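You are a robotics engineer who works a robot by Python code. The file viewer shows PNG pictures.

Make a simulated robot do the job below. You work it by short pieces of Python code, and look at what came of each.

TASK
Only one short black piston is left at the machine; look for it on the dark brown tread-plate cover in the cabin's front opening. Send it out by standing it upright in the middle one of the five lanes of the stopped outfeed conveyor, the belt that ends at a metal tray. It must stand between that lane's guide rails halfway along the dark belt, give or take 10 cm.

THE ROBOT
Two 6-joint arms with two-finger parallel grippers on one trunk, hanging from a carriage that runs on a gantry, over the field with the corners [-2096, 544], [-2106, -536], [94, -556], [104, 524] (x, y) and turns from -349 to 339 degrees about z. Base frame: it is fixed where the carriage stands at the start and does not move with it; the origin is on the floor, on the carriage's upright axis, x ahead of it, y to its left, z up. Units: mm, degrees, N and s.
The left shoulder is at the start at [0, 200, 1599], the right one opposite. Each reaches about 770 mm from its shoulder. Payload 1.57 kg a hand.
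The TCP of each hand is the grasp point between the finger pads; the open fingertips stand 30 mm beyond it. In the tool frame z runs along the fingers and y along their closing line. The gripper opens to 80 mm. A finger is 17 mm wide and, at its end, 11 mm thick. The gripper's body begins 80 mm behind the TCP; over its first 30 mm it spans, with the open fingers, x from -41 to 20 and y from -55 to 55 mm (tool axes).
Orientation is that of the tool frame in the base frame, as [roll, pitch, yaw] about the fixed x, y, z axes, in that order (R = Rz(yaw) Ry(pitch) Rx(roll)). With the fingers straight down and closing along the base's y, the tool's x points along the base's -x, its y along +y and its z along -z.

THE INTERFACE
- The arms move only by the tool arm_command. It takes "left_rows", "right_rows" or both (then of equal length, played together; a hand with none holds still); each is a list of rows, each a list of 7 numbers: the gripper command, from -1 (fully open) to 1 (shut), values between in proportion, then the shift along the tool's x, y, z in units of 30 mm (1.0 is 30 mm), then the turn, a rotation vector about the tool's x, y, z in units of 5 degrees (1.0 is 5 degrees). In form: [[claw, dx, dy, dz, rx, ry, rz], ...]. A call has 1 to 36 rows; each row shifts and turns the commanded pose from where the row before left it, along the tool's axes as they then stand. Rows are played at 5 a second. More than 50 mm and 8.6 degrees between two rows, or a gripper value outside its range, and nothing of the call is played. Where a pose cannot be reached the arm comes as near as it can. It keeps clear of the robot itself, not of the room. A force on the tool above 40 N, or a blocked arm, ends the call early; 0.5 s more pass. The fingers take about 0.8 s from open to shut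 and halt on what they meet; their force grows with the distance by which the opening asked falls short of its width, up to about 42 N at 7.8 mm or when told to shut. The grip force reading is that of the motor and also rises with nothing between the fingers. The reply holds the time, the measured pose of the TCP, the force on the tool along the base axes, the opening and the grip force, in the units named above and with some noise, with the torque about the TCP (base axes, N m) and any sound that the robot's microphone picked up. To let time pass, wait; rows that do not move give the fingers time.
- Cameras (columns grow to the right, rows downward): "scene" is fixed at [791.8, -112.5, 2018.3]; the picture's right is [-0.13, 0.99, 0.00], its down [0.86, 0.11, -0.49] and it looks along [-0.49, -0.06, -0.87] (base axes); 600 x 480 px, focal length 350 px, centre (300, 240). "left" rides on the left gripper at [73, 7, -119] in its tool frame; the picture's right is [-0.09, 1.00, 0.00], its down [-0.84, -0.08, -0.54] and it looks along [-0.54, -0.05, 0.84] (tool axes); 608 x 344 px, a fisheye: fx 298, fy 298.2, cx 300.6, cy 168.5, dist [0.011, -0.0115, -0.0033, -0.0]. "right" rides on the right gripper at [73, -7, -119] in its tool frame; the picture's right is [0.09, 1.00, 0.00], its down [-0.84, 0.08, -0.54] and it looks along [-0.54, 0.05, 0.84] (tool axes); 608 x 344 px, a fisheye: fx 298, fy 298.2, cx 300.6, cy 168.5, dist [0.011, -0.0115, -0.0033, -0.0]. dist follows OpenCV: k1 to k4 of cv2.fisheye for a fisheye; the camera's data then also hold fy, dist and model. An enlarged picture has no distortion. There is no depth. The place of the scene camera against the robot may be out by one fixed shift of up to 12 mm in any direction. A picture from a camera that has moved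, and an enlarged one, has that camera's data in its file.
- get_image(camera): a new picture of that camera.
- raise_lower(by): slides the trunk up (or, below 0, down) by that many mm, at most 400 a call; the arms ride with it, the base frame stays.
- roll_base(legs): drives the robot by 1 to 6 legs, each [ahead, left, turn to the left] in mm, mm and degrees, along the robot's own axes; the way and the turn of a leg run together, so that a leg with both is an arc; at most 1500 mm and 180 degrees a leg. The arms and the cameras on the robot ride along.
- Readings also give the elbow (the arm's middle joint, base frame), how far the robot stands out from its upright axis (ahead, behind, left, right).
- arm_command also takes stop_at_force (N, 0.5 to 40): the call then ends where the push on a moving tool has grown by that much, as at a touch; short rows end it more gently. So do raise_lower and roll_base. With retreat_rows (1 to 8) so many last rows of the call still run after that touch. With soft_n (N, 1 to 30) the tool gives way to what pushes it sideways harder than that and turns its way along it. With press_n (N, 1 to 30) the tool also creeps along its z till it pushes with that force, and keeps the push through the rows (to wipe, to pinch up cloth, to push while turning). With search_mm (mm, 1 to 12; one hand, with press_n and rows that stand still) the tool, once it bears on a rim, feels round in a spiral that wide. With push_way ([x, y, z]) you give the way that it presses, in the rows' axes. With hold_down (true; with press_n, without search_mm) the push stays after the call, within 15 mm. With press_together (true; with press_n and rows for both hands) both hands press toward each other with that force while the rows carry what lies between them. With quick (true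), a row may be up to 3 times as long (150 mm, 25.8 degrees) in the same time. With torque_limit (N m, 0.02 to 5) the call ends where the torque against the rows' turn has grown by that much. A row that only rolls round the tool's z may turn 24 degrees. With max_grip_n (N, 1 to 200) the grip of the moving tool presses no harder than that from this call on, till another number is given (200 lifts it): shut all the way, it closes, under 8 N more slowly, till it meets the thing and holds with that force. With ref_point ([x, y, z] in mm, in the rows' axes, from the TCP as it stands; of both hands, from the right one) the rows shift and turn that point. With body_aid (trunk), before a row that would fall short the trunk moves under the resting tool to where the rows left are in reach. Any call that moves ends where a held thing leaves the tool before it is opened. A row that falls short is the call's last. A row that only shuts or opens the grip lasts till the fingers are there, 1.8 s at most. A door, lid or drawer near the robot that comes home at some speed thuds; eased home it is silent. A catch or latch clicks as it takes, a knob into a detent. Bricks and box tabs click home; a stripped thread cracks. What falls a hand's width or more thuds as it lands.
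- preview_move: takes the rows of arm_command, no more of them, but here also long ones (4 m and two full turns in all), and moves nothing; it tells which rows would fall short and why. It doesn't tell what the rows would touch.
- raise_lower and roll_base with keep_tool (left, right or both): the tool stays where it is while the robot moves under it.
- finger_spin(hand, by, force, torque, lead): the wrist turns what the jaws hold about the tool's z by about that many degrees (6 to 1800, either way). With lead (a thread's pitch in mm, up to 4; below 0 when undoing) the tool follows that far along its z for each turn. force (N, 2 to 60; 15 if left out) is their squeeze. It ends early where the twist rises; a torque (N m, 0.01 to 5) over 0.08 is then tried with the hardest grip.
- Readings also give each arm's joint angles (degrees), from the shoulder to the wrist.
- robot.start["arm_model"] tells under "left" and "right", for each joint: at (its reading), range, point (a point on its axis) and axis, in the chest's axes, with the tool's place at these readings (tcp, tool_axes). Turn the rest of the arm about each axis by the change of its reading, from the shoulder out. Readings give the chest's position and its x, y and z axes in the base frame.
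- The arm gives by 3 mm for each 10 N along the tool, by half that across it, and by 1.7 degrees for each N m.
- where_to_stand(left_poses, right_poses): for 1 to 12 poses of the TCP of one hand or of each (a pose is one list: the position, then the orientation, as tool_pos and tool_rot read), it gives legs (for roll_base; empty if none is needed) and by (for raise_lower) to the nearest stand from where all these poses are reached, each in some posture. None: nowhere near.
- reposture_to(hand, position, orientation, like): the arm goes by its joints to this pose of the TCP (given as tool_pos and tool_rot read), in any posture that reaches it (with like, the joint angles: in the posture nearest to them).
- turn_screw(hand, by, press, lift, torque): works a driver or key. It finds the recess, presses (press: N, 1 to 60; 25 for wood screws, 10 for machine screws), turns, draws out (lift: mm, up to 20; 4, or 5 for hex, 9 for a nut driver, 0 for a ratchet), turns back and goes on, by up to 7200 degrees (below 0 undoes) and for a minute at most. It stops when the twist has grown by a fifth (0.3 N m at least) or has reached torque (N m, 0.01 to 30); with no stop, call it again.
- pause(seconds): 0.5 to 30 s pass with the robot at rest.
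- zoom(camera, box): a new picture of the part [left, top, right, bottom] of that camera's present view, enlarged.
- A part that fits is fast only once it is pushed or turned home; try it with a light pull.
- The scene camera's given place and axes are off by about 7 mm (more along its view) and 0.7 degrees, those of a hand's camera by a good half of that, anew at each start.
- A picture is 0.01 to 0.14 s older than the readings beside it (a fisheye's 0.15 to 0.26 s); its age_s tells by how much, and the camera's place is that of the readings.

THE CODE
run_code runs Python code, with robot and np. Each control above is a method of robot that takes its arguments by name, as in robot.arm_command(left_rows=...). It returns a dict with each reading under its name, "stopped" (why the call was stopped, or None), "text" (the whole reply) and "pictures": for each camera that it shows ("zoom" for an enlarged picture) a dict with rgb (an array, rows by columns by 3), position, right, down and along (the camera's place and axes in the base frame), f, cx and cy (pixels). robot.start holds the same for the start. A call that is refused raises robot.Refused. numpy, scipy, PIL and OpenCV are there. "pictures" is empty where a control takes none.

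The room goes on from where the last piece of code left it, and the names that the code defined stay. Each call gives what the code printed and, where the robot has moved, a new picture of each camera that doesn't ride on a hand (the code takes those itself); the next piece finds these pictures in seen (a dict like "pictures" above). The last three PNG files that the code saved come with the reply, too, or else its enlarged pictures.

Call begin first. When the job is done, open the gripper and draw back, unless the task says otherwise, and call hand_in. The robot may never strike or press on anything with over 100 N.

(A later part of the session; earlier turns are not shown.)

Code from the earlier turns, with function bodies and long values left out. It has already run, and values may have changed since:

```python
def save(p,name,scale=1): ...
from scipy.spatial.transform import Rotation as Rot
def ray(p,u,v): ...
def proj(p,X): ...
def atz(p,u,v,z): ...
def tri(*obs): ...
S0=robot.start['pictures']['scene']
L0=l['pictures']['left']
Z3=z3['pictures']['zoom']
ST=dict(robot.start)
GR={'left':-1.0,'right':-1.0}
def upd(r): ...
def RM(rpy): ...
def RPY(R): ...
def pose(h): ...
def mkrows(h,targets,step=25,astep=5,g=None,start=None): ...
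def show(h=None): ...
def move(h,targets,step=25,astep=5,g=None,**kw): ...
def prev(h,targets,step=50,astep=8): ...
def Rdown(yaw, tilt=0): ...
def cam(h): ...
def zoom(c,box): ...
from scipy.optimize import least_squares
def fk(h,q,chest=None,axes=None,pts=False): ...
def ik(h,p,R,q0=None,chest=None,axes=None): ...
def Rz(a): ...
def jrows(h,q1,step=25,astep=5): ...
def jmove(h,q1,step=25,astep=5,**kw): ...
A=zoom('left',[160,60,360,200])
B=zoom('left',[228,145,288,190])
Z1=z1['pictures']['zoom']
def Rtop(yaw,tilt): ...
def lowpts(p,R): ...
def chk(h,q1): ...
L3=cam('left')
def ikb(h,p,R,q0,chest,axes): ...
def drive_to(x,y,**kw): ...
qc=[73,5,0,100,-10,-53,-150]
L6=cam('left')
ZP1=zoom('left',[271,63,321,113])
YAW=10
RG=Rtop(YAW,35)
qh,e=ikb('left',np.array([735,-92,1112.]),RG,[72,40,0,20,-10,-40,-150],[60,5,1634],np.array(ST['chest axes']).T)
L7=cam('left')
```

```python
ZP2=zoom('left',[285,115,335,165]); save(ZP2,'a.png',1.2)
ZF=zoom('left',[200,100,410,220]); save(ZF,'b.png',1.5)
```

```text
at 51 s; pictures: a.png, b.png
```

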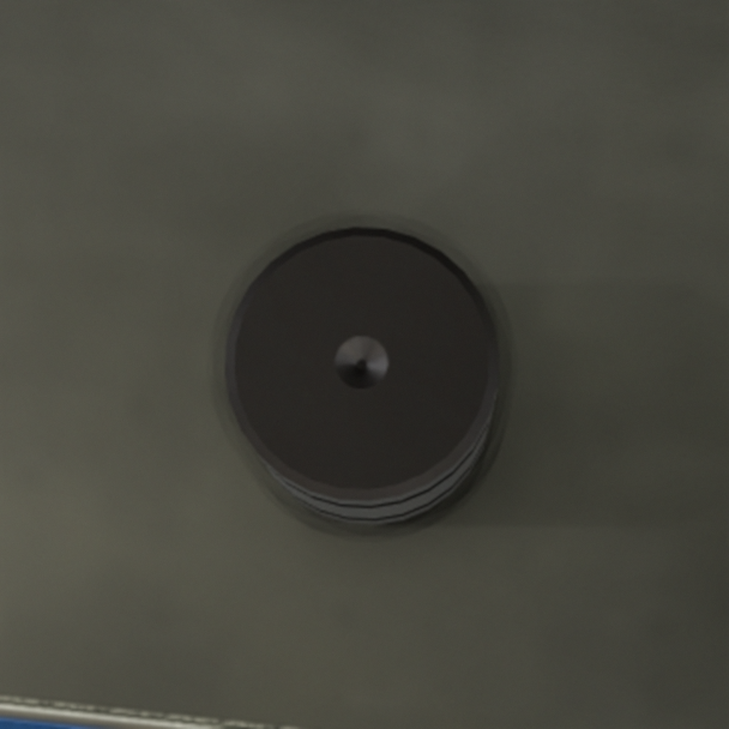

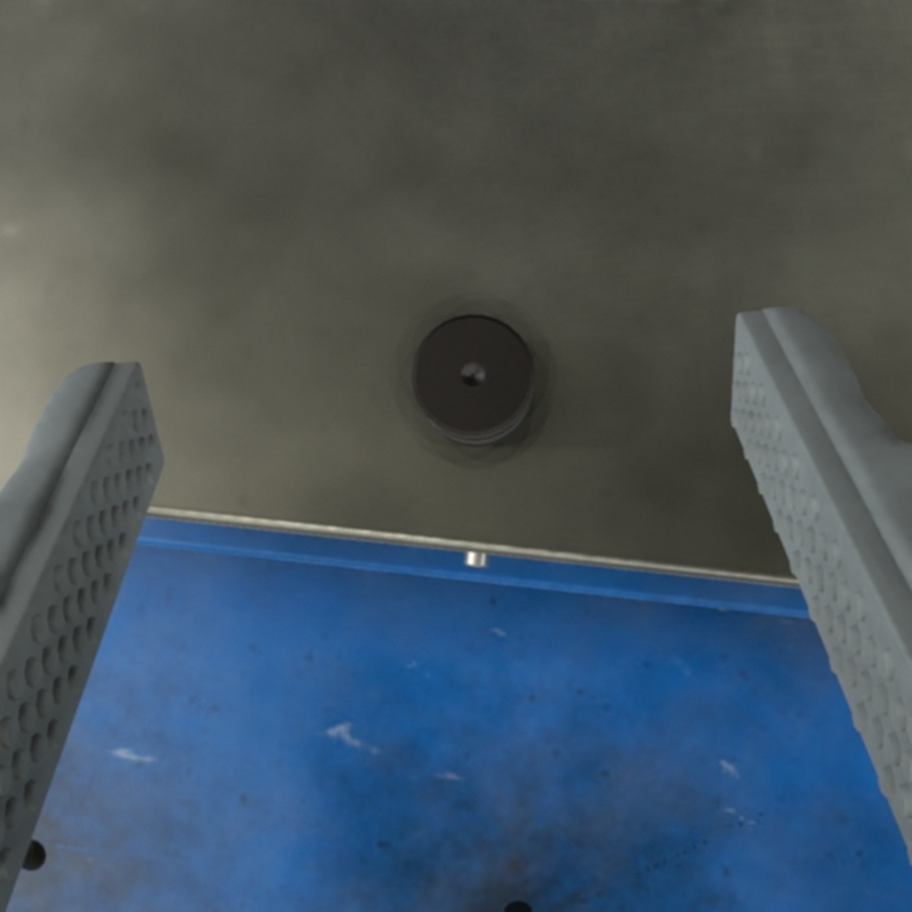

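```python
o1=(ZP1,380/1.2,311/1.2); o2=(ZP2,362/1.2,362/1.2); o3=(B,470/1.5,592/1.5)
print(tri(o1,o2),tri(o2,o3),tri(o1,o2,o3))
top=tri(o1,o2,o3)[0]
print('diam',np.linalg.norm(atz(ZP2,226/1.2,362/1.2,top[2])-atz(ZP2,498/1.2,362/1.2,top[2])))
p,R=pose('left')
for name,uv,y in [('L outer',(139,363),40),('L inner',(163,462),40),('R outer',(737,314),-40),('R inner',(731,422),-40)]:
    o,d=ray(ZF,uv[0]/1.5,uv[1]/1.5); ot=R.T@(o-p); dt=R.T@d
    print(name,'at tool z=30:',ot+dt*(30-ot[2])/dt[2])
print('edge',atz(ZF,300/1.5,524/1.5,973),atz(ZF,700/1.5,571/1.5,973))
```

```text
(array([ 758.6,  -91.7, 1006. ]), [1.6, 1.6]) (array([ 758.5,  -90.3, 1008.9]), [3.2, 3.2]) (array([ 758.1,  -90.1, 1008.6]), [0.7, 3.3, 3.2])
diam 24.36883059294069
L outer at tool z=30: [  3.4 -38.   30. ]
L inner at tool z=30: [-12.4 -38.1  30. ]
R outer at tool z=30: [ 3.2 42.7 30. ]
R inner at tool z=30: [-13.3  42.5  30. ]
edge [724.5 -55.7 973. ] [ 722.5 -147.3  973. ]
at 51 s; pictures: none, as the robot has not moved
```

```python
OFF=np.array([-4.8,2.3,0])
PG=np.array([758.6,-91.7,997.5])-RG@(OFF+[0,0,16]); print(PG)
move('left',[([PG[0],PG[1],1112],RG)],step=10); show('left')
upd(robot.raise_lower(by=-68,stop_at_force=8)); show('left')
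ZF2=zoom('left',[200,80,410,220]); save(ZF2,'b.png',1.5)
print(ik('left',PG,RG))
```

```text
[ 753.   -90.3 1013.4]
left pos [ 753.8  -90.7 1113.3] rot [-179.7  -35.     9.6] F [-0.1  0.2 -0.2] gap 80.1 gf 0.1 
   q [  68.4   26.9    0.    51.1  -21.8  -48.7 -141.1] elbow [ 416.   -40.3 1377.2]
base [62.2, 4.8, -87.3] chest [58.0, 3.8, 1634.5] t 52.7 stopped None
left pos [ 753.   -89.5 1046.6] rot [-179.7  -35.     9.6] F [-0.2 -0.9 -0.1] gap 80.1 gf 0.0 
   q [  68.4   27.     0.    50.6  -22.   -48.3 -140.8] elbow [ 419.   -39.  1314.8]
base [62.2, 4.8, -87.3] chest [58.3, 3.8, 1567.3] t 57.5 stopped None
(array([  68.5,   32.9,    0. ,   31. ,  -28.3,  -35.7, -132.1]), 0.0)
at 58 s; pictures: scene, b.png
```

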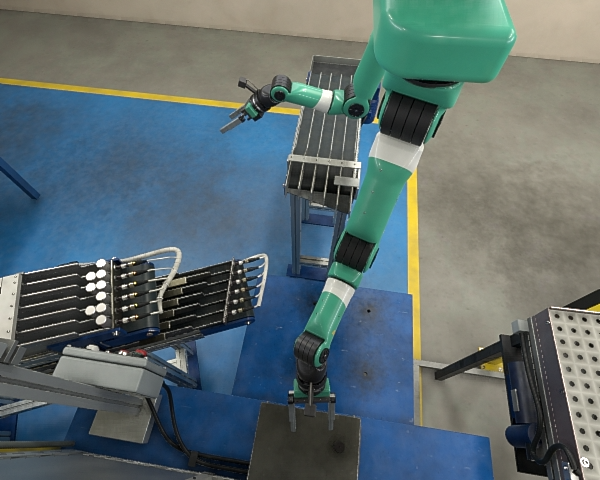

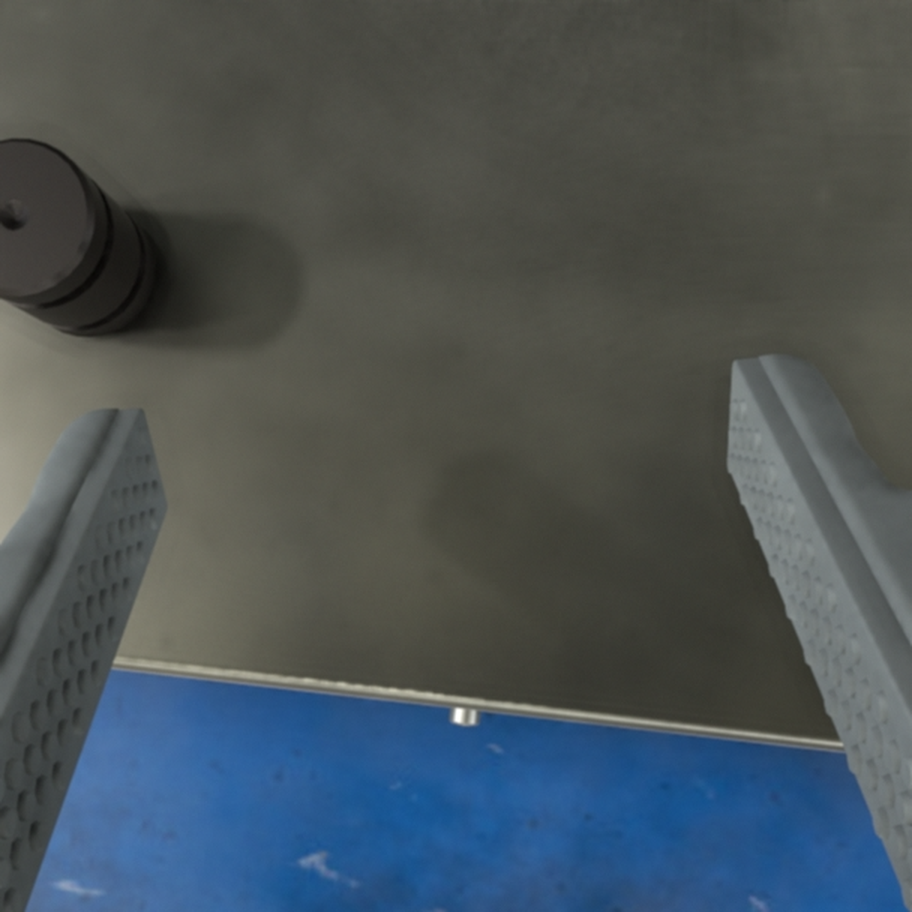

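```python
print(ST['text'])
La=cam('left'); Za=zoom('left',[150,60,270,180]); save(Za,'a.png',1.2)
r=upd(robot.pause(seconds=3)); print(r['text'][:400])
Lb=cam('left'); Zb=zoom('left',[150,60,270,180]); save(Zb,'b.png',1.2); save(Lb,'l.png',2)
```

```text
t: 57.5
left_tool_pos: [753.0, -89.5, 1046.6]
left_tool_rot: [-179.7, -35.0, 9.6]
left_contact_force: [-0.2, -0.9, -0.1]
left_torque: [0.03, -0.03, 0.0]
left_finger_gap: 80.1
left_grasp_force: 0.0
left_joint angles: [68.4, 27.0, 0.0, 50.6, -22.0, -48.3, -140.8]
left_elbow: [419.0, -39.0, 1314.8]
right_tool_pos: [-116.6, -477.5, 1157.6]
right_tool_rot: [-165.0, -50.1, -106.6]
right_contact_force: [0.7, 0.4, 0.1]
right_torque: [0.01, -0.03, -0.01]
right_finger_gap: 80.2
right_grasp_force: 0.0
right_joint angles: [-0.3, 5.4, 0.0, 99.4, -0.4, -53.1, -167.4]
right_elbow: [-139.5, -67.6, 1265.9]
trunk travel left (down, up): [-565.0, 71.0]
robot x, y, heading: [62.2, 4.8, -87.3]
stands out: [509.0, 94.0, 719.0, 263.0]
chest position: [58.3, 3.8, 1567.3]
chest axes: [[0.0456, -0.999, 0.0], [0.999, 0.0456, 0.0], [0.0, 0.0, 1.0]]
t: 60.5
left_tool_pos: [752.8, -89.3, 1046.3]
left_tool_rot: [-179.7, -35.0, 9.6]
left_contact_force: [-0.4, 0.3, -0.5]
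left_mean force: [0.05, 0.1, 0.19]
left_torque: [0.0, 0.0, 0.0]
left_finger_gap: 80.1
left_grasp_force: 0.0
left_joint angles: [68.4, 27.0, 0.0, 50.6, -22.0, -48.3, -140.8]
left_elbow: [419.0, -39.0, 1314.8]
right_tool_pos: [-116.6, -477.4, 1157.4]
right_tool_rot: [-165.0, -50.1,
at 61 s; pictures: scene, a.png, b.png, l.png
```

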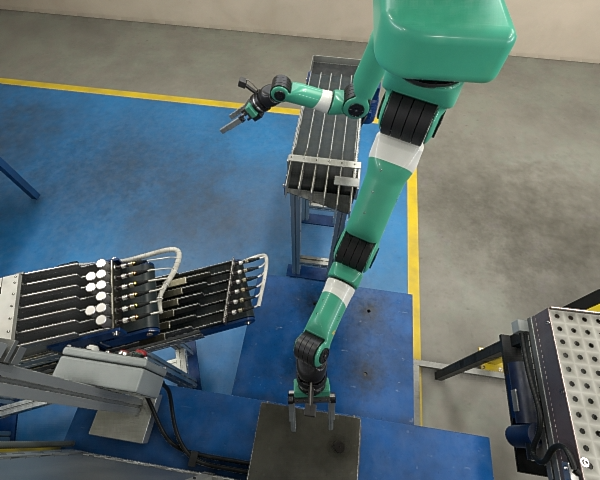

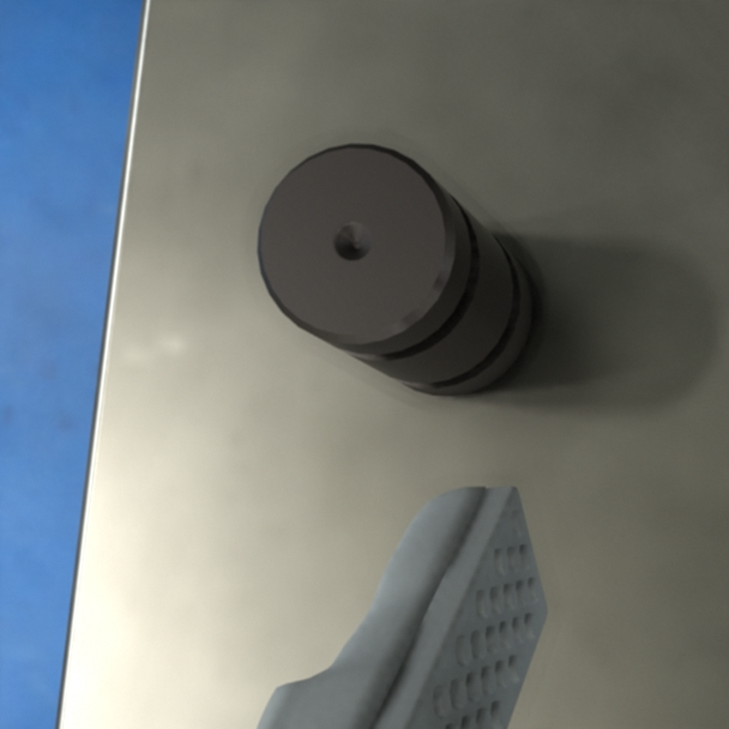

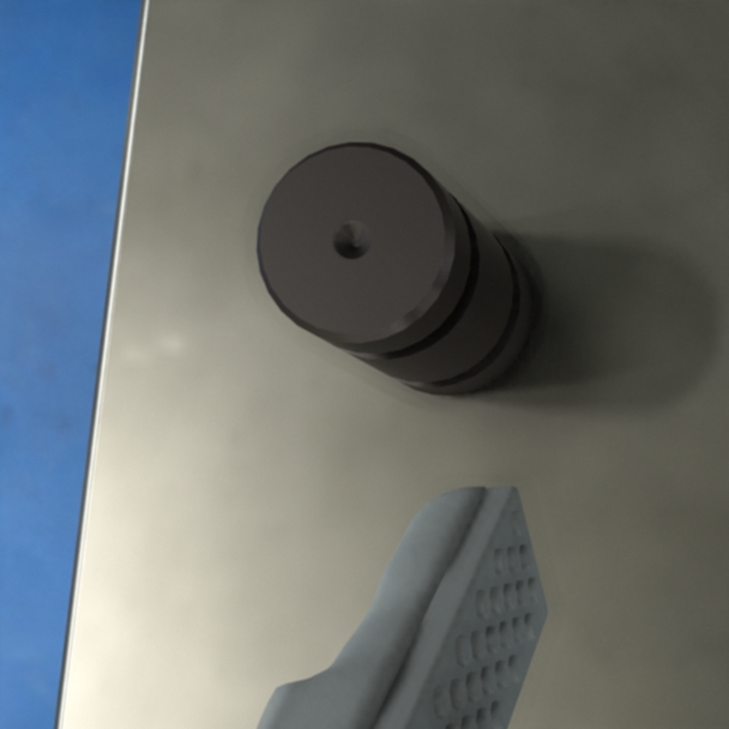

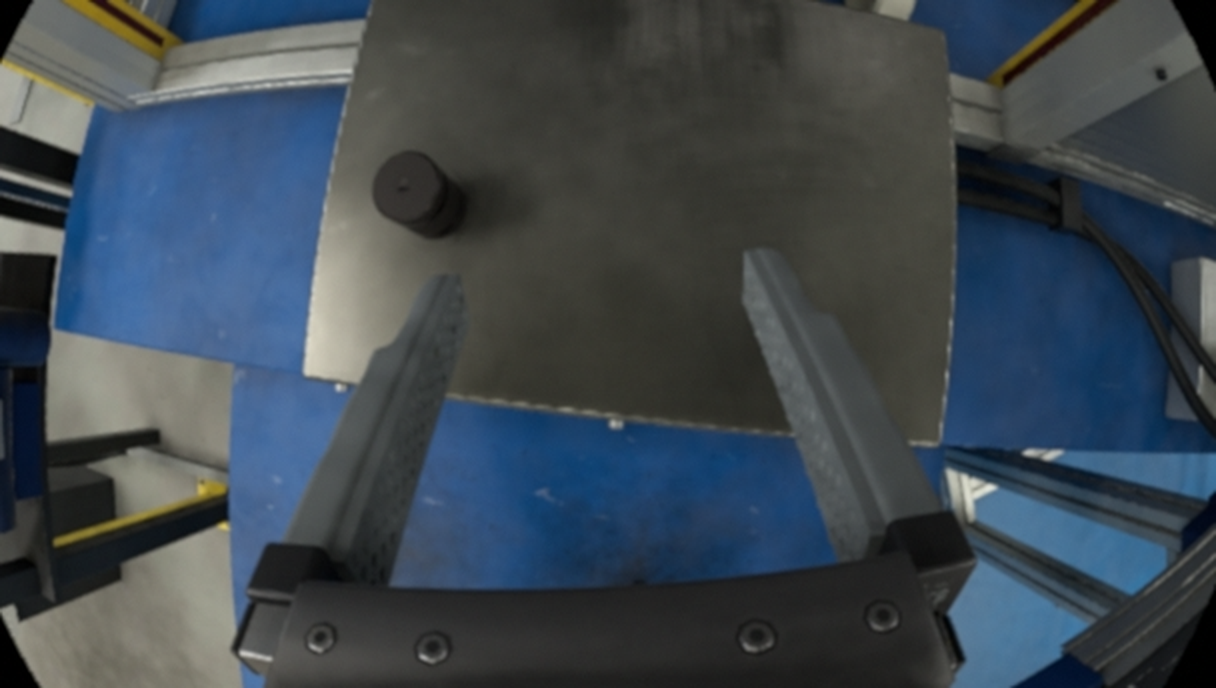

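```python
t2=atz(Zb,351/1.2,240/1.2,1007.5); print(t2, proj(S0,t2))
print('diam',np.linalg.norm(atz(Zb,356/1.2,142/1.2,1007)-atz(Zb,362/1.2,344/1.2,1007)))
Zs=zoom('scene',[260,390,380,480]); save(Zs,'a.png',1.5); print(proj(Zs,t2)*1.5)
```

```text
[ 794.8  -20.2 1007.5] [336.6 444.6]
diam 24.523387405581065
[574.2 454.5]
at 61 s; pictures: a.png
```

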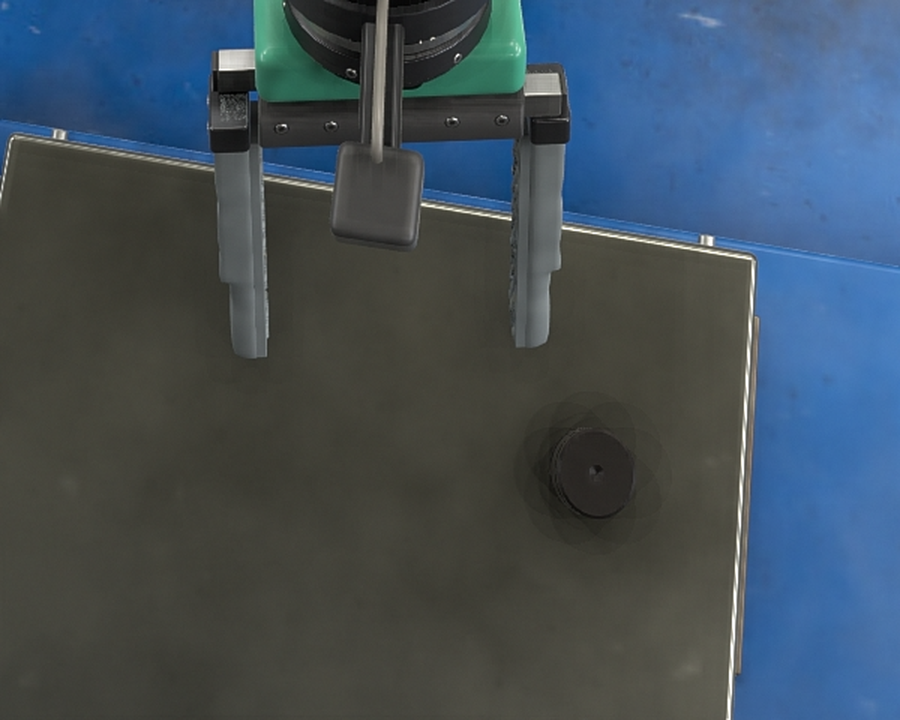

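```python
print('scene says',atz(Zs,595/1.5,471/1.5,1008))
upd(robot.raise_lower(by=40))
bx,by,hd=ST['robot x, y, heading']
drive_to(82,by+70); show('left')
PG=np.array([t2[0],t2[1],997.5])-RG@(OFF+[0,0,16]); print(PG)
p,R=pose('left')
print(ik('left',np.array([PG[0],PG[1],p[2]]),RG))
move('left',[([PG[0],PG[1],p[2]],RG)],step=10); show('left')
ZF3=zoom('left',[200,80,410,220]); save(ZF3,'b.png',1.5); print(proj(ZF3,t2)*1.5)
```

```text
scene says [ 798.6  -13.1 1008. ]
left pos [ 773.6  -19.4 1083.3] rot [-179.7  -35.     9.7] F [-0.4  0.1  0.2] gap 80.1 gf 0.0 
   q [  68.4   26.9    0.    51.2  -21.8  -48.8 -141.1] elbow [ 436.3   29.5 1350.1]
base [78.7, 76.0, -87.6] chest [77.4, 73.8, 1606.2] t 63.0 stopped None
[ 789.2  -18.8 1013.4]
(array([  69.4,   32.1,    0. ,   41.1,  -22.8,  -43.8, -139.6]), 0.0)
left pos [ 790.1  -18.4 1083. ] rot [-179.7  -35.     9.7] F [-1.1  0.7  0.2] gap 80.1 gf 0.1 
   q [  69.2   31.8    0.    42.1  -22.8  -44.7 -140. ] elbow [ 459.8   26.  1364.4]
base [78.8, 76.3, -87.6] chest [77.5, 74.1, 1606.2] t 64.8 stopped None
[464.9 515.6]
at 65 s; pictures: scene, b.png
```

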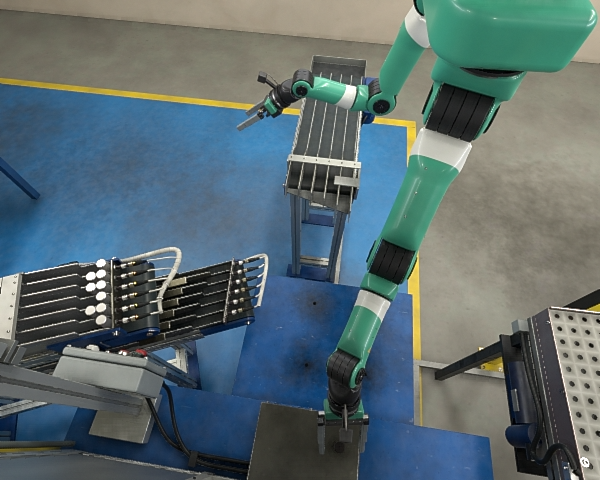

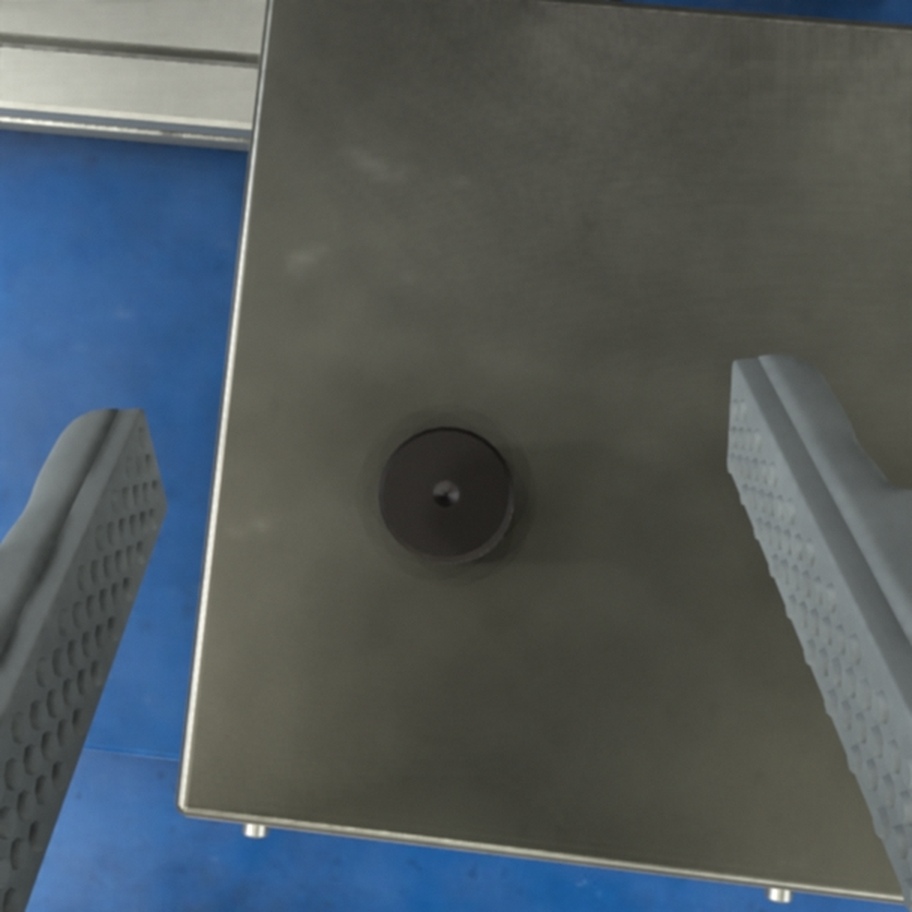

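```python
t3,e=tri((Zb,351/1.2,240/1.2),(ZF3,446/1.5,493/1.5)); print(t3,e)
for z in (995,1000,1005,1010):
    d1=np.linalg.norm(atz(Zb,356/1.2,142/1.2,z)-atz(Zb,362/1.2,344/1.2,z))
    d2=np.linalg.norm(atz(ZF3,446/1.5,427/1.5,z)-atz(ZF3,446/1.5,561/1.5,z))
    d3=np.linalg.norm(atz(ZP2,226/1.2,362/1.2,z)-atz(ZP2,498/1.2,362/1.2,z))
    print(z,round(d1,2),round(d2,2),round(d3,2),atz(ZF3,446/1.5,493/1.5,z))
print('mid screw',tri((ZF3,780/1.5,896/1.5),(ZF2,464/1.5,717/1.5)),tri((ZF3,780/1.5,896/1.5),(ZF,476/1.5,559/1.5)),tri((ZF2,464/1.5,717/1.5),(ZF,476/1.5,559/1.5)))
print('corner',tri((ZF3,183/1.5,808/1.5),(Lb,305/2,376/2)))
```

```text
[798.6 -15.4 996.1] [0.8, 0.8]
995 26.18 25.6 25.73 [799.3 -15.7 995. ]
1000 25.49 25.04 25.23 [ 799.  -16. 1000.]
1005 24.8 24.48 24.73 [ 798.7  -16.3 1005. ]
1010 24.11 23.92 24.23 [ 798.3  -16.5 1010. ]
mid screw (array([720.4, -94.8, 953.5]), [0.6, 0.6]) (array([719.8, -96.2, 948.8]), [0.1, 0.1]) (array([720. , -95.5, 955. ]), [0.9, 0.9])
corner (array([725.7,  38. , 958.8]), [1.1, 1.1])
at 65 s; pictures: none, as the robot has not moved
```

```python
def corr(p,x):
    q=dict(p); C=np.array([p['right'],p['down'],p['along']]).T
    q['position']=np.array(p['position'])+C@x[:3]
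    C2=C@Rot.from_rotvec(np.radians(x[3:6])).as_matrix()
    q['right'],q['down'],q['along']=C2.T
    return q
pF,RF=pose('left')
OBS=[('p1','L',ZP1,380/1.2,311/1.2),('p1','L',ZP2,362/1.2,362/1.2),('p1','L',B,470/1.5,592/1.5),('p1','S',Z3,280,202),
('p2','L',Zb,351/1.2,240/1.2),('p2','L',ZF3,446/1.5,493/1.5),('p2','S',Zs,595/1.5,471/1.5),
('scr','L',ZF3,780/1.5,899/1.5),('scr','L',ZF2,464/1.5,724/1.5),('scr','L',ZF,476/1.5,566/1.5),('scr','L',ZP1,342/1.2,675/1.2),('scr','L',B,372/1.5,200/1.5),('scr','S',Z1,304,172),
('cor','L',ZF3,183/1.5,808/1.5),('cor','L',A,814/1.5,534/1.5),('cor','S',Z1,517,215),('cor','L',L7,372/2,331/2),('cor','L',L6,419/2,208/2),
('cor2','L',A,90/1.5,588/1.5),('cor2','S',Z1,92,147),('cor2','L',Lb,941/2,444/2),
('h1','L',L0,559/1.5,115/1.5),('h1','S',S0,737/2,622/2),('h1','L',L3,648/2,199/2),
('h2','L',L0,369/1.5,328/1.5),('h2','S',S0,613/2,730/2),('h2','L',L6,572/2,461/2),('h2','L',L7,640/2,536/2)]
names=sorted(set(o[0] for o in OBS))
X0=np.array([tri(*[o[2:] for o in OBS if o[0]==n])[0] for n in names])
TIPS=[((142,409),(8.5,40,30)),((166,505),(-8.5,40,30)),((734,361),(8.5,-40,30)),((728,468),(-8.5,-40,30))]
def res(v,wt=1):
    xl,xs,X=v[:6],v[6:12],v[12:].reshape(-1,3); r=[]
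    for n,c,p,u,w in OBS:
        o,d=ray(corr(p,xl if c=='L' else xs),u,w); r+=list(np.cross(X[names.index(n)]-o,d)/1.0)
    for uv,t in TIPS:
        o,d=ray(corr(ZF3,xl),uv[0]/1.5,uv[1]/1.5); r+=list(wt*np.cross(pF+RF@np.array(t)-o,d)/1.0)
    r+=list(xl/np.array([3,3,3,.4,.4,.4]))+list(xs/np.array([7,7,10,.7,.7,.7]))+[(X[names.index('p1')][2]-X[names.index('p2')][2])*3]
    return np.array(r)
for wt in (0,1):
    s=least_squares(res,np.r_[np.zeros(12),X0.ravel()],args=(wt,))
    print(wt,'L',s.x[:3],np.round(s.x[3:6]*10),'S',s.x[6:12]); print(dict(zip(names,s.x[12:].reshape(-1,3))))
    print(np.linalg.norm(s.fun[:3*(len(OBS)+4)].reshape(-1,3),axis=1))
XL=s.x[:6]; XS=s.x[6:12]
```

```text
0 L [-4.4 -3.9 -7.4] [-3.  4.  0.] S [ 2.3  6.1  9.6 -0.1 -0.2 -0.1]
{'cor': array([728.6,  39. , 968.4]), 'cor2': array([ 724.7, -226.9,  969.1]), 'h1': array([361.3,  80.6, 764.3]), 'h2': array([ 578.1, -119.9,  767.3]), 'p1': array([ 762. ,  -89.5, 1006.9]), 'p2': array([ 800.2,  -14. , 1006.8]), 'scr': array([721.3, -93. , 963.5])}
[1.1 1.5 0.2 0.6 1.  1.2 0.7 1.3 0.8 1.9 1.  0.3 0.3 0.6 1.2 1.1 1.9 0.3 0.4 0.4 0.3 0.6 0.5 0.1 0.5 0.7 2.4 2.  0.  0.  0.  0. ]
1 L [  1.5 -18.2 106.4] [  5. -10.  -4.] S [ 15.3  82.1 165.9  -1.8  -0.8  -0.3]
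{'cor': array([754.5,  21.3, 936.1]), 'cor2': array([ 752.2, -190.6,  940.8]), 'h1': array([411.8,  73.7, 665.5]), 'h2': array([ 618.1, -116.7,  681. ]), 'p1': array([776.7, -85.3, 969.5]), 'p2': array([810. , -21.9, 968.6]), 'scr': array([749.7, -84.7, 931.5])}
[ 6.6  5.  11.4  4.5 19.4 12.8  4.3 23.1  3.   7.2 12.4 11.   4.3 13.3 11.4  7.1 13.3  9.1  8.6 11.9 18.3  8.2  2.   7.7 13.2  3.6 18.6 13.  49.2
 51.9 55.  56.9]
at 65 s; pictures: none, as the robot has not moved
```

```python
TIPS=[((142,409),(8,-40,30)),((166,505),(-8,-40,30)),((734,361),(8,40,30)),((728,468),(-8,40,30))]
s=least_squares(res,np.r_[np.zeros(12),X0.ravel()],args=(1,))
print('L',s.x[:3],np.round(s.x[3:6]*10),'S',s.x[6:12]); PT=dict(zip(names,s.x[12:].reshape(-1,3))); print(PT)
print(np.linalg.norm(s.fun[:3*(len(OBS)+4)].reshape(-1,3),axis=1))
XL=s.x[:6]; XS=s.x[6:12]
print(atz(corr(ZF3,XL),446/1.5,493/1.5,PT['p2'][2]))
```

```text
L [-2.8 -5.4 -4.5] [-4.  2. -0.] S [ 1.1  8.4 11.8 -0.1 -0.2 -0.1]
{'cor': array([730. ,  38.5, 967. ]), 'cor2': array([ 726.2, -226.6,  967.7]), 'h1': array([362.5,  80.8, 761. ]), 'h2': array([ 579.3, -119.8,  764.5]), 'p1': array([ 763.2,  -89.7, 1005.4]), 'p2': array([ 801.4,  -14.7, 1005.3]), 'scr': array([722.7, -93.2, 962. ])}
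[1.  1.8 0.5 0.6 1.1 1.3 0.4 1.6 0.4 2.1 1.  0.4 0.4 0.7 1.6 1.1 2.2 0.3 0.4 0.6 0.4 0.7 0.5 0.3 0.9 0.7 2.6 2.  1.4 1.5 0.8 0.9]
[ 802.5  -14.  1005.3]
at 65 s; pictures: none, as the robot has not moved
```

```python
TOP=np.array([802,-14.3,1005.3])
PG=TOP-[0,0,11]-RG[:,2]*16; print(PG)
p,R=pose('left')
move('left',[([PG[0],PG[1],p[2]],RG)],step=10); show('left')
upd(robot.raise_lower(by=-55,stop_at_force=5)); show('left')
ZF4=zoom('left',[200,80,410,220]); save(ZF4,'b.png',1.5); print(proj(corr(ZF4,XL),TOP)*1.5)
```

```text
[ 793.   -15.9 1007.4]
left pos [ 792.7  -17.6 1085. ] rot [179.6 -35.   10.1] F [ 0.7 -0.5 -0.2] gap 80.1 gf 0.0 
   q [  69.8   32.3    0.    41.4  -22.   -43.9 -140.7] elbow [ 458.1   30.6 1366.6]
base [78.8, 76.3, -87.6] chest [77.5, 74.1, 1606.2] t 65.7 stopped None
left pos [ 793.1  -15.2 1029.7] rot [179.7 -34.9  10.1] F [0.2 0.4 0.4] gap 80.1 gf 0.2 
   q [  69.9   32.6    0.    40.6  -22.2  -43.4 -140.4] elbow [ 457.6   24.4 1314.5]
base [78.8, 76.3, -87.6] chest [78.5, 74.0, 1552.0] t 69.7 stopped None
[437.7 488.5]
at 70 s; pictures: scene, b.png
```

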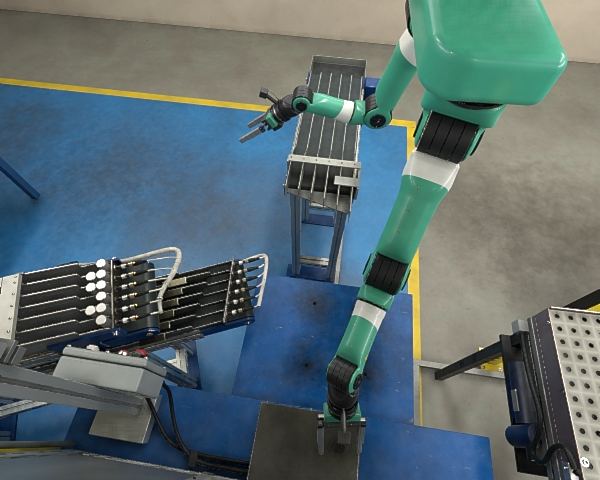

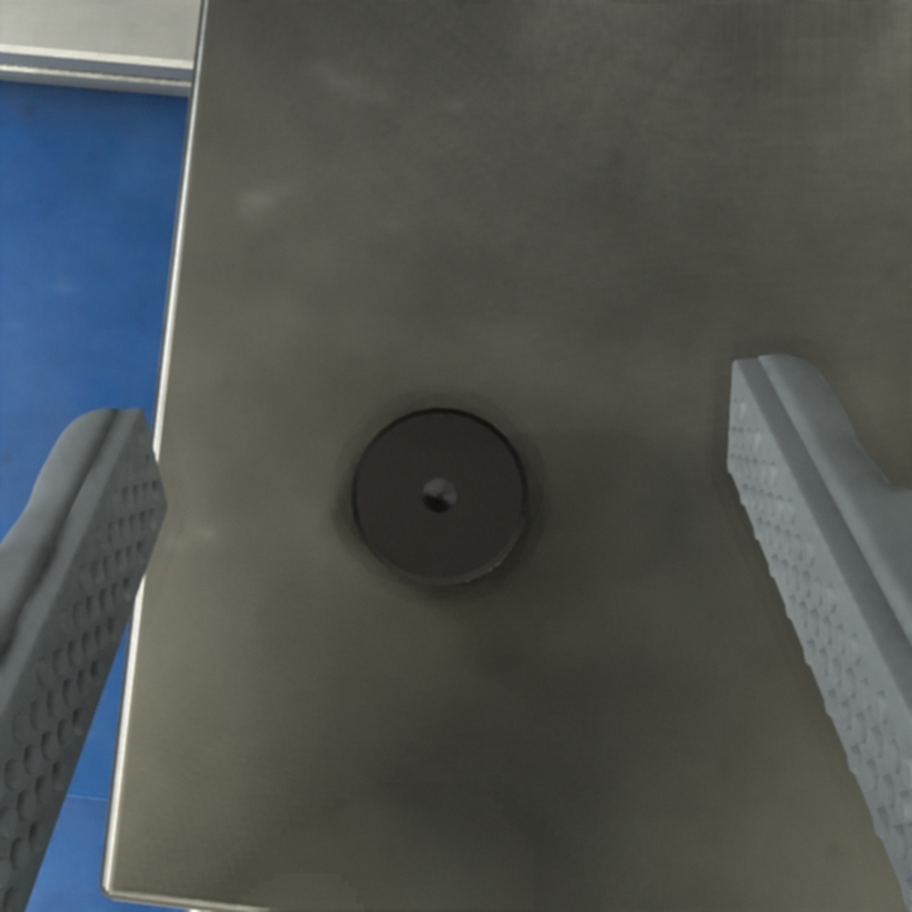

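```python
c4=corr(ZF4,XL); print(atz(c4,440/1.5,495/1.5,1005.3), np.linalg.norm(atz(c4,352/1.5,495/1.5,1005.3)-atz(c4,528/1.5,495/1.5,1005.3)))
upd(robot.raise_lower(by=-23,stop_at_force=4)); show('left')
ZF5=zoom('left',[200,80,410,220]); save(ZF5,'b.png',1.5); print(proj(corr(ZF5,XL),TOP)*1.5)
```

```text
[ 801.1  -14.7 1005.3] 24.806657180936135
left pos [ 793.   -15.6 1006.7] rot [179.7 -35.1  10.1] F [-0.1  0.  -0.1] gap 80.1 gf 0.1 
   q [  69.8   32.5    0.    41.   -22.1  -43.7 -140.5] elbow [ 459.4   25.4 1290.1]
base [78.8, 76.3, -87.6] chest [79.2, 75.8, 1527.6] t 71.7 stopped None
[440.3 481.6]
at 72 s; pictures: scene, b.png
```

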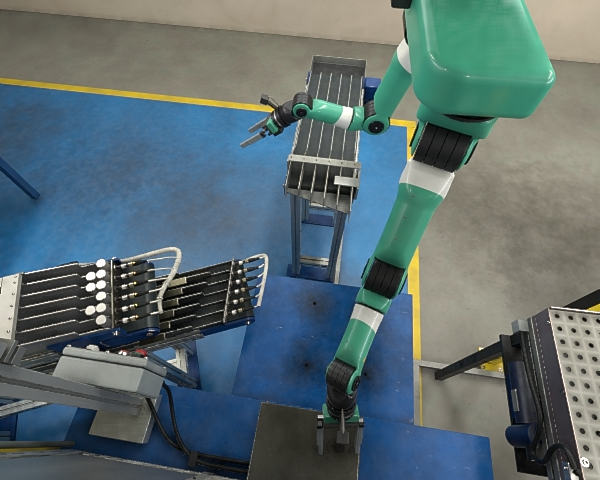

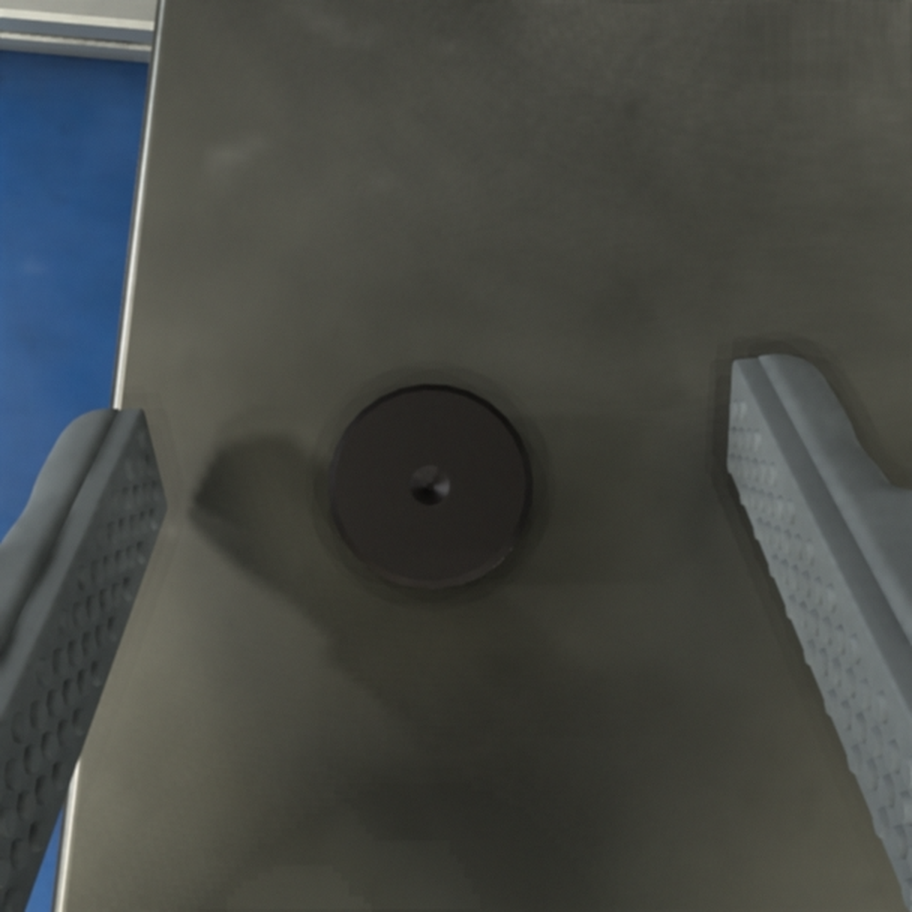

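```python
upd(robot.arm_command(left_rows=[[-1,0,-0.06,0,0,0,0],[-0.6,0,0,0,0,0,0],[-0.2,0,0,0,0,0,0],[0.1,0,0,0,0,0,0],[0.1,0,0,0,0,0,0]])); show('left')
ZF6=zoom('left',[240,100,370,200]); save(ZF6,'a.png',1.2)
upd(robot.arm_command(left_rows=[[0.25,0,0,0,0,0,0],[0.35,0,0,0,0,0,0],[0.45,0,0,0,0,0,0],[1,0,0,0,0,0,0],[1,0,0,0,0,0,0],[1,0,0,0,0,0,0]],max_grip_n=25)); GR['left']=1.0; show('left')
ZF7=zoom('left',[240,100,370,200]); save(ZF7,'b.png',1.2)
```

```text
left pos [ 793.   -15.4 1007.1] rot [179.6 -35.   10.6] F [-0.4  0.2  0.1] gap 36.3 gf 0.0 
   q [  70.    32.3    0.    41.2  -22.2  -43.9 -140.2] elbow [ 458.8   26.3 1290.5]
base [78.8, 76.3, -87.6] chest [79.3, 75.8, 1527.6] t 73.3 stopped None
left pos [ 792.   -14.6 1007.3] rot [179.9 -35.   10.5] F [ 0.8 -0.1  0.7] gap 25.0 gf 23.8 
   q [  69.9   32.     0.    41.9  -22.3  -44.2 -140.2] elbow [ 458.9   26.2 1287.5]
base [78.8, 76.3, -87.6] chest [79.4, 75.8, 1527.6] t 75.1 stopped None
at 75 s; pictures: scene, a.png, b.png
```

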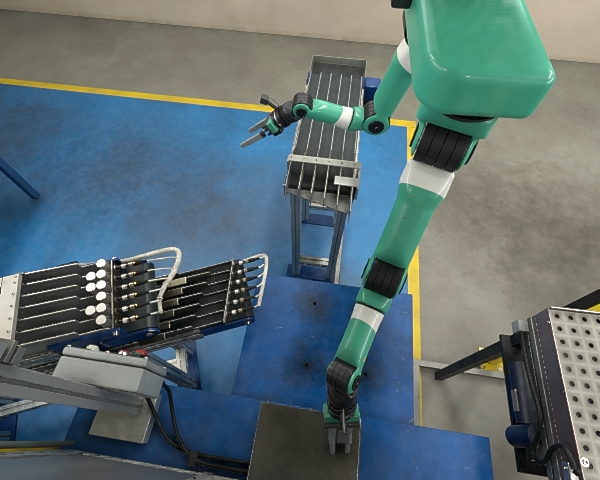

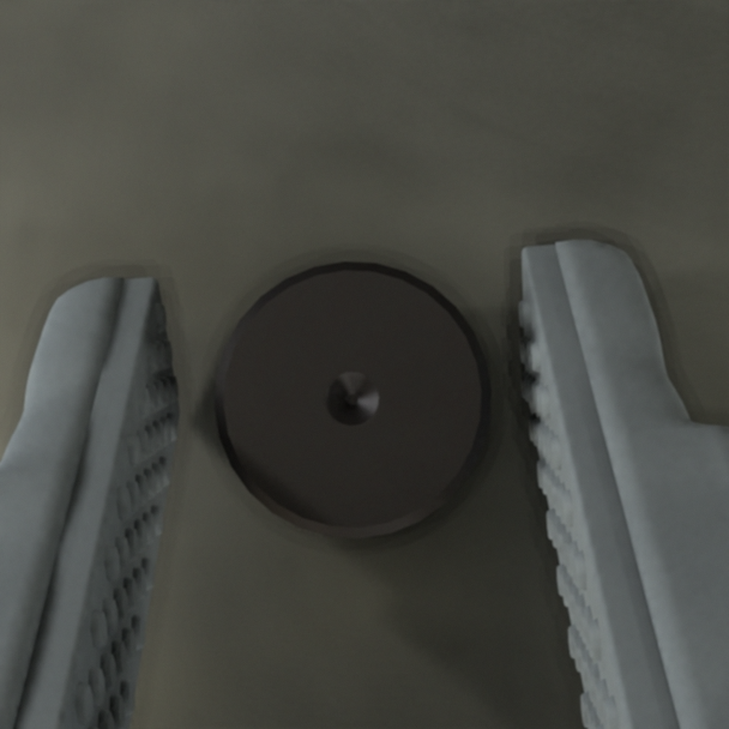

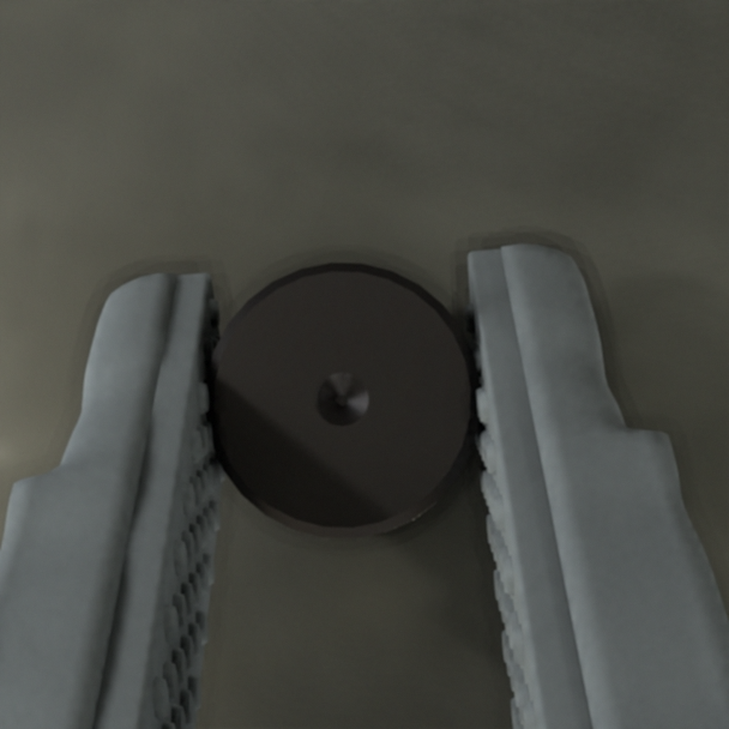

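```python
pG,RGr=pose('left')
upd(robot.raise_lower(by=25)); show('left')
upd(robot.raise_lower(by=82)); show('left')
r=upd(robot.pause(seconds=1)); print(r['left_mean force'])
ZF8=zoom('left',[240,100,370,200]); save(ZF8,'b.png',1.2)
save(cam('left'),'l.png',2)
```

```text
left pos [ 793.1  -14.  1031.3] rot [179.6 -35.   10.5] F [-0.4  0.9 -1.3] gap 25.0 gf 24.1 
   q [  70.    32.1    0.    41.8  -22.1  -44.2 -140.4] elbow [ 459.1   26.  1312.9]
base [78.8, 76.3, -87.6] chest [78.2, 73.3, 1552.1] t 76.2 stopped None
left pos [ 792.1  -14.9 1114.1] rot [179.6 -35.   10.6] F [-0.2  0.6 -1.1] gap 25.0 gf 23.9 
   q [  70.    32.1    0.    41.7  -22.2  -44.1 -140.3] elbow [ 457.8   27.4 1396.1]
base [78.8, 76.3, -87.6] chest [78.2, 73.3, 1634.3] t 77.9 stopped None
[0.06, 0.06, -1.41]
at 79 s; pictures: scene, b.png, l.png
```

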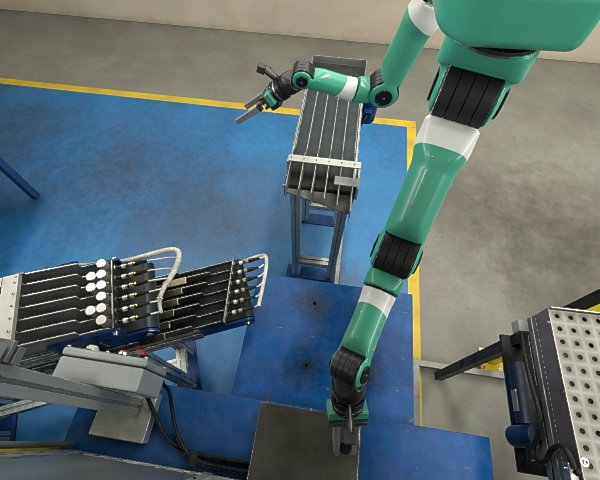

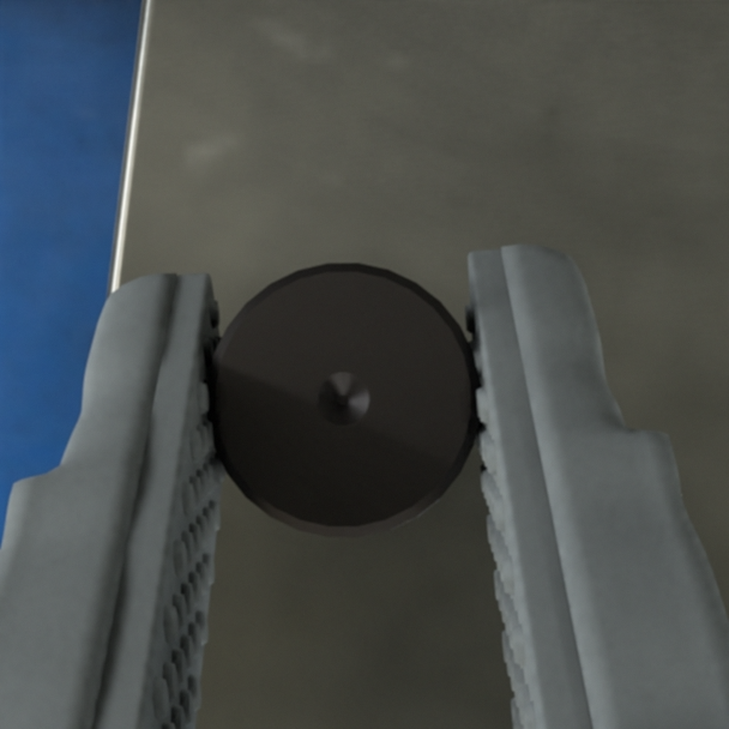

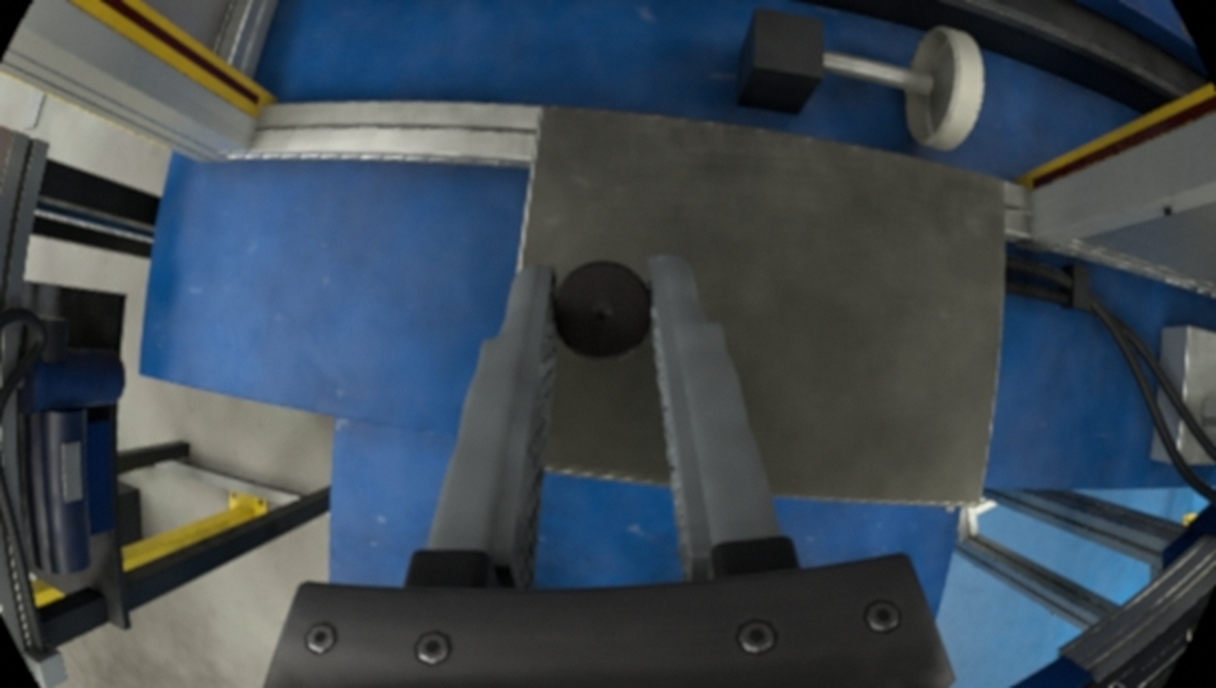

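```python
drive_to(-150,76); show('left')
qt=[69,12,0,88,-15,-53,-146]
chk('left',qt)
jmove('left',qt,step=15,astep=3); show('left')
drive_to(-385,325); show()
save(cam('left'),'l.png',1.5)
```

```text
left pos [ 565.   -18.4 1113.6] rot [179.6 -35.1  10.3] F [ 0.  -0.5 -1.8] gap 25.0 gf 24.2 
   q [  70.    32.1    0.    41.8  -22.1  -44.2 -140.4] elbow [ 232.6   23.8 1394.3]
base [-149.1, 72.6, -87.3] chest [-149.4, 73.3, 1634.4] t 80.8 stopped None
left 6 rows; min z per row [1083.8 1105.7 1134.5 1169.7] xy range [442.3 -96.1] [598.4  45. ] end [ 535.6  -31.5 1205.5] [ 75.5  -3.5 -65.5]
every row is in reach
left pos [ 535.9  -30.  1204.6] rot [164.5 -47.1  18.4] F [ 0.1  0.6 -2.2] gap 25.0 gf 24.2 
   q [  69.1   12.     0.    87.7  -15.2  -52.8 -146.1] elbow [ 139.5   51.4 1343.7]
base [-147.0, 74.5, -87.4] chest [-150.7, 72.5, 1635.2] t 83.2 stopped None
left pos [ 299.9  220.1 1204.7] rot [164.5 -47.1  18.6] F [-0.1 -0.2 -1.7] gap 25.0 gf 24.2 
   q [  69.1   12.     0.    87.8  -15.2  -52.9 -146. ] elbow [ -94.9  302.7 1342.6]
right pos [-562.7 -160.8 1227.2] rot [-165.   -50.1 -106.7] F [-0.4 -0.2  0.9] gap 80.2 gf 0.2 
   q [  -0.3    5.4    0.    99.9   -0.3  -53.5 -167.4] elbow [-581.4  251.8 1335.8]
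base [-385.5, 320.8, -87.5] chest [-385.7, 321.9, 1634.4] t 85.5 stopped None
at 86 s; pictures: scene, l.png
```

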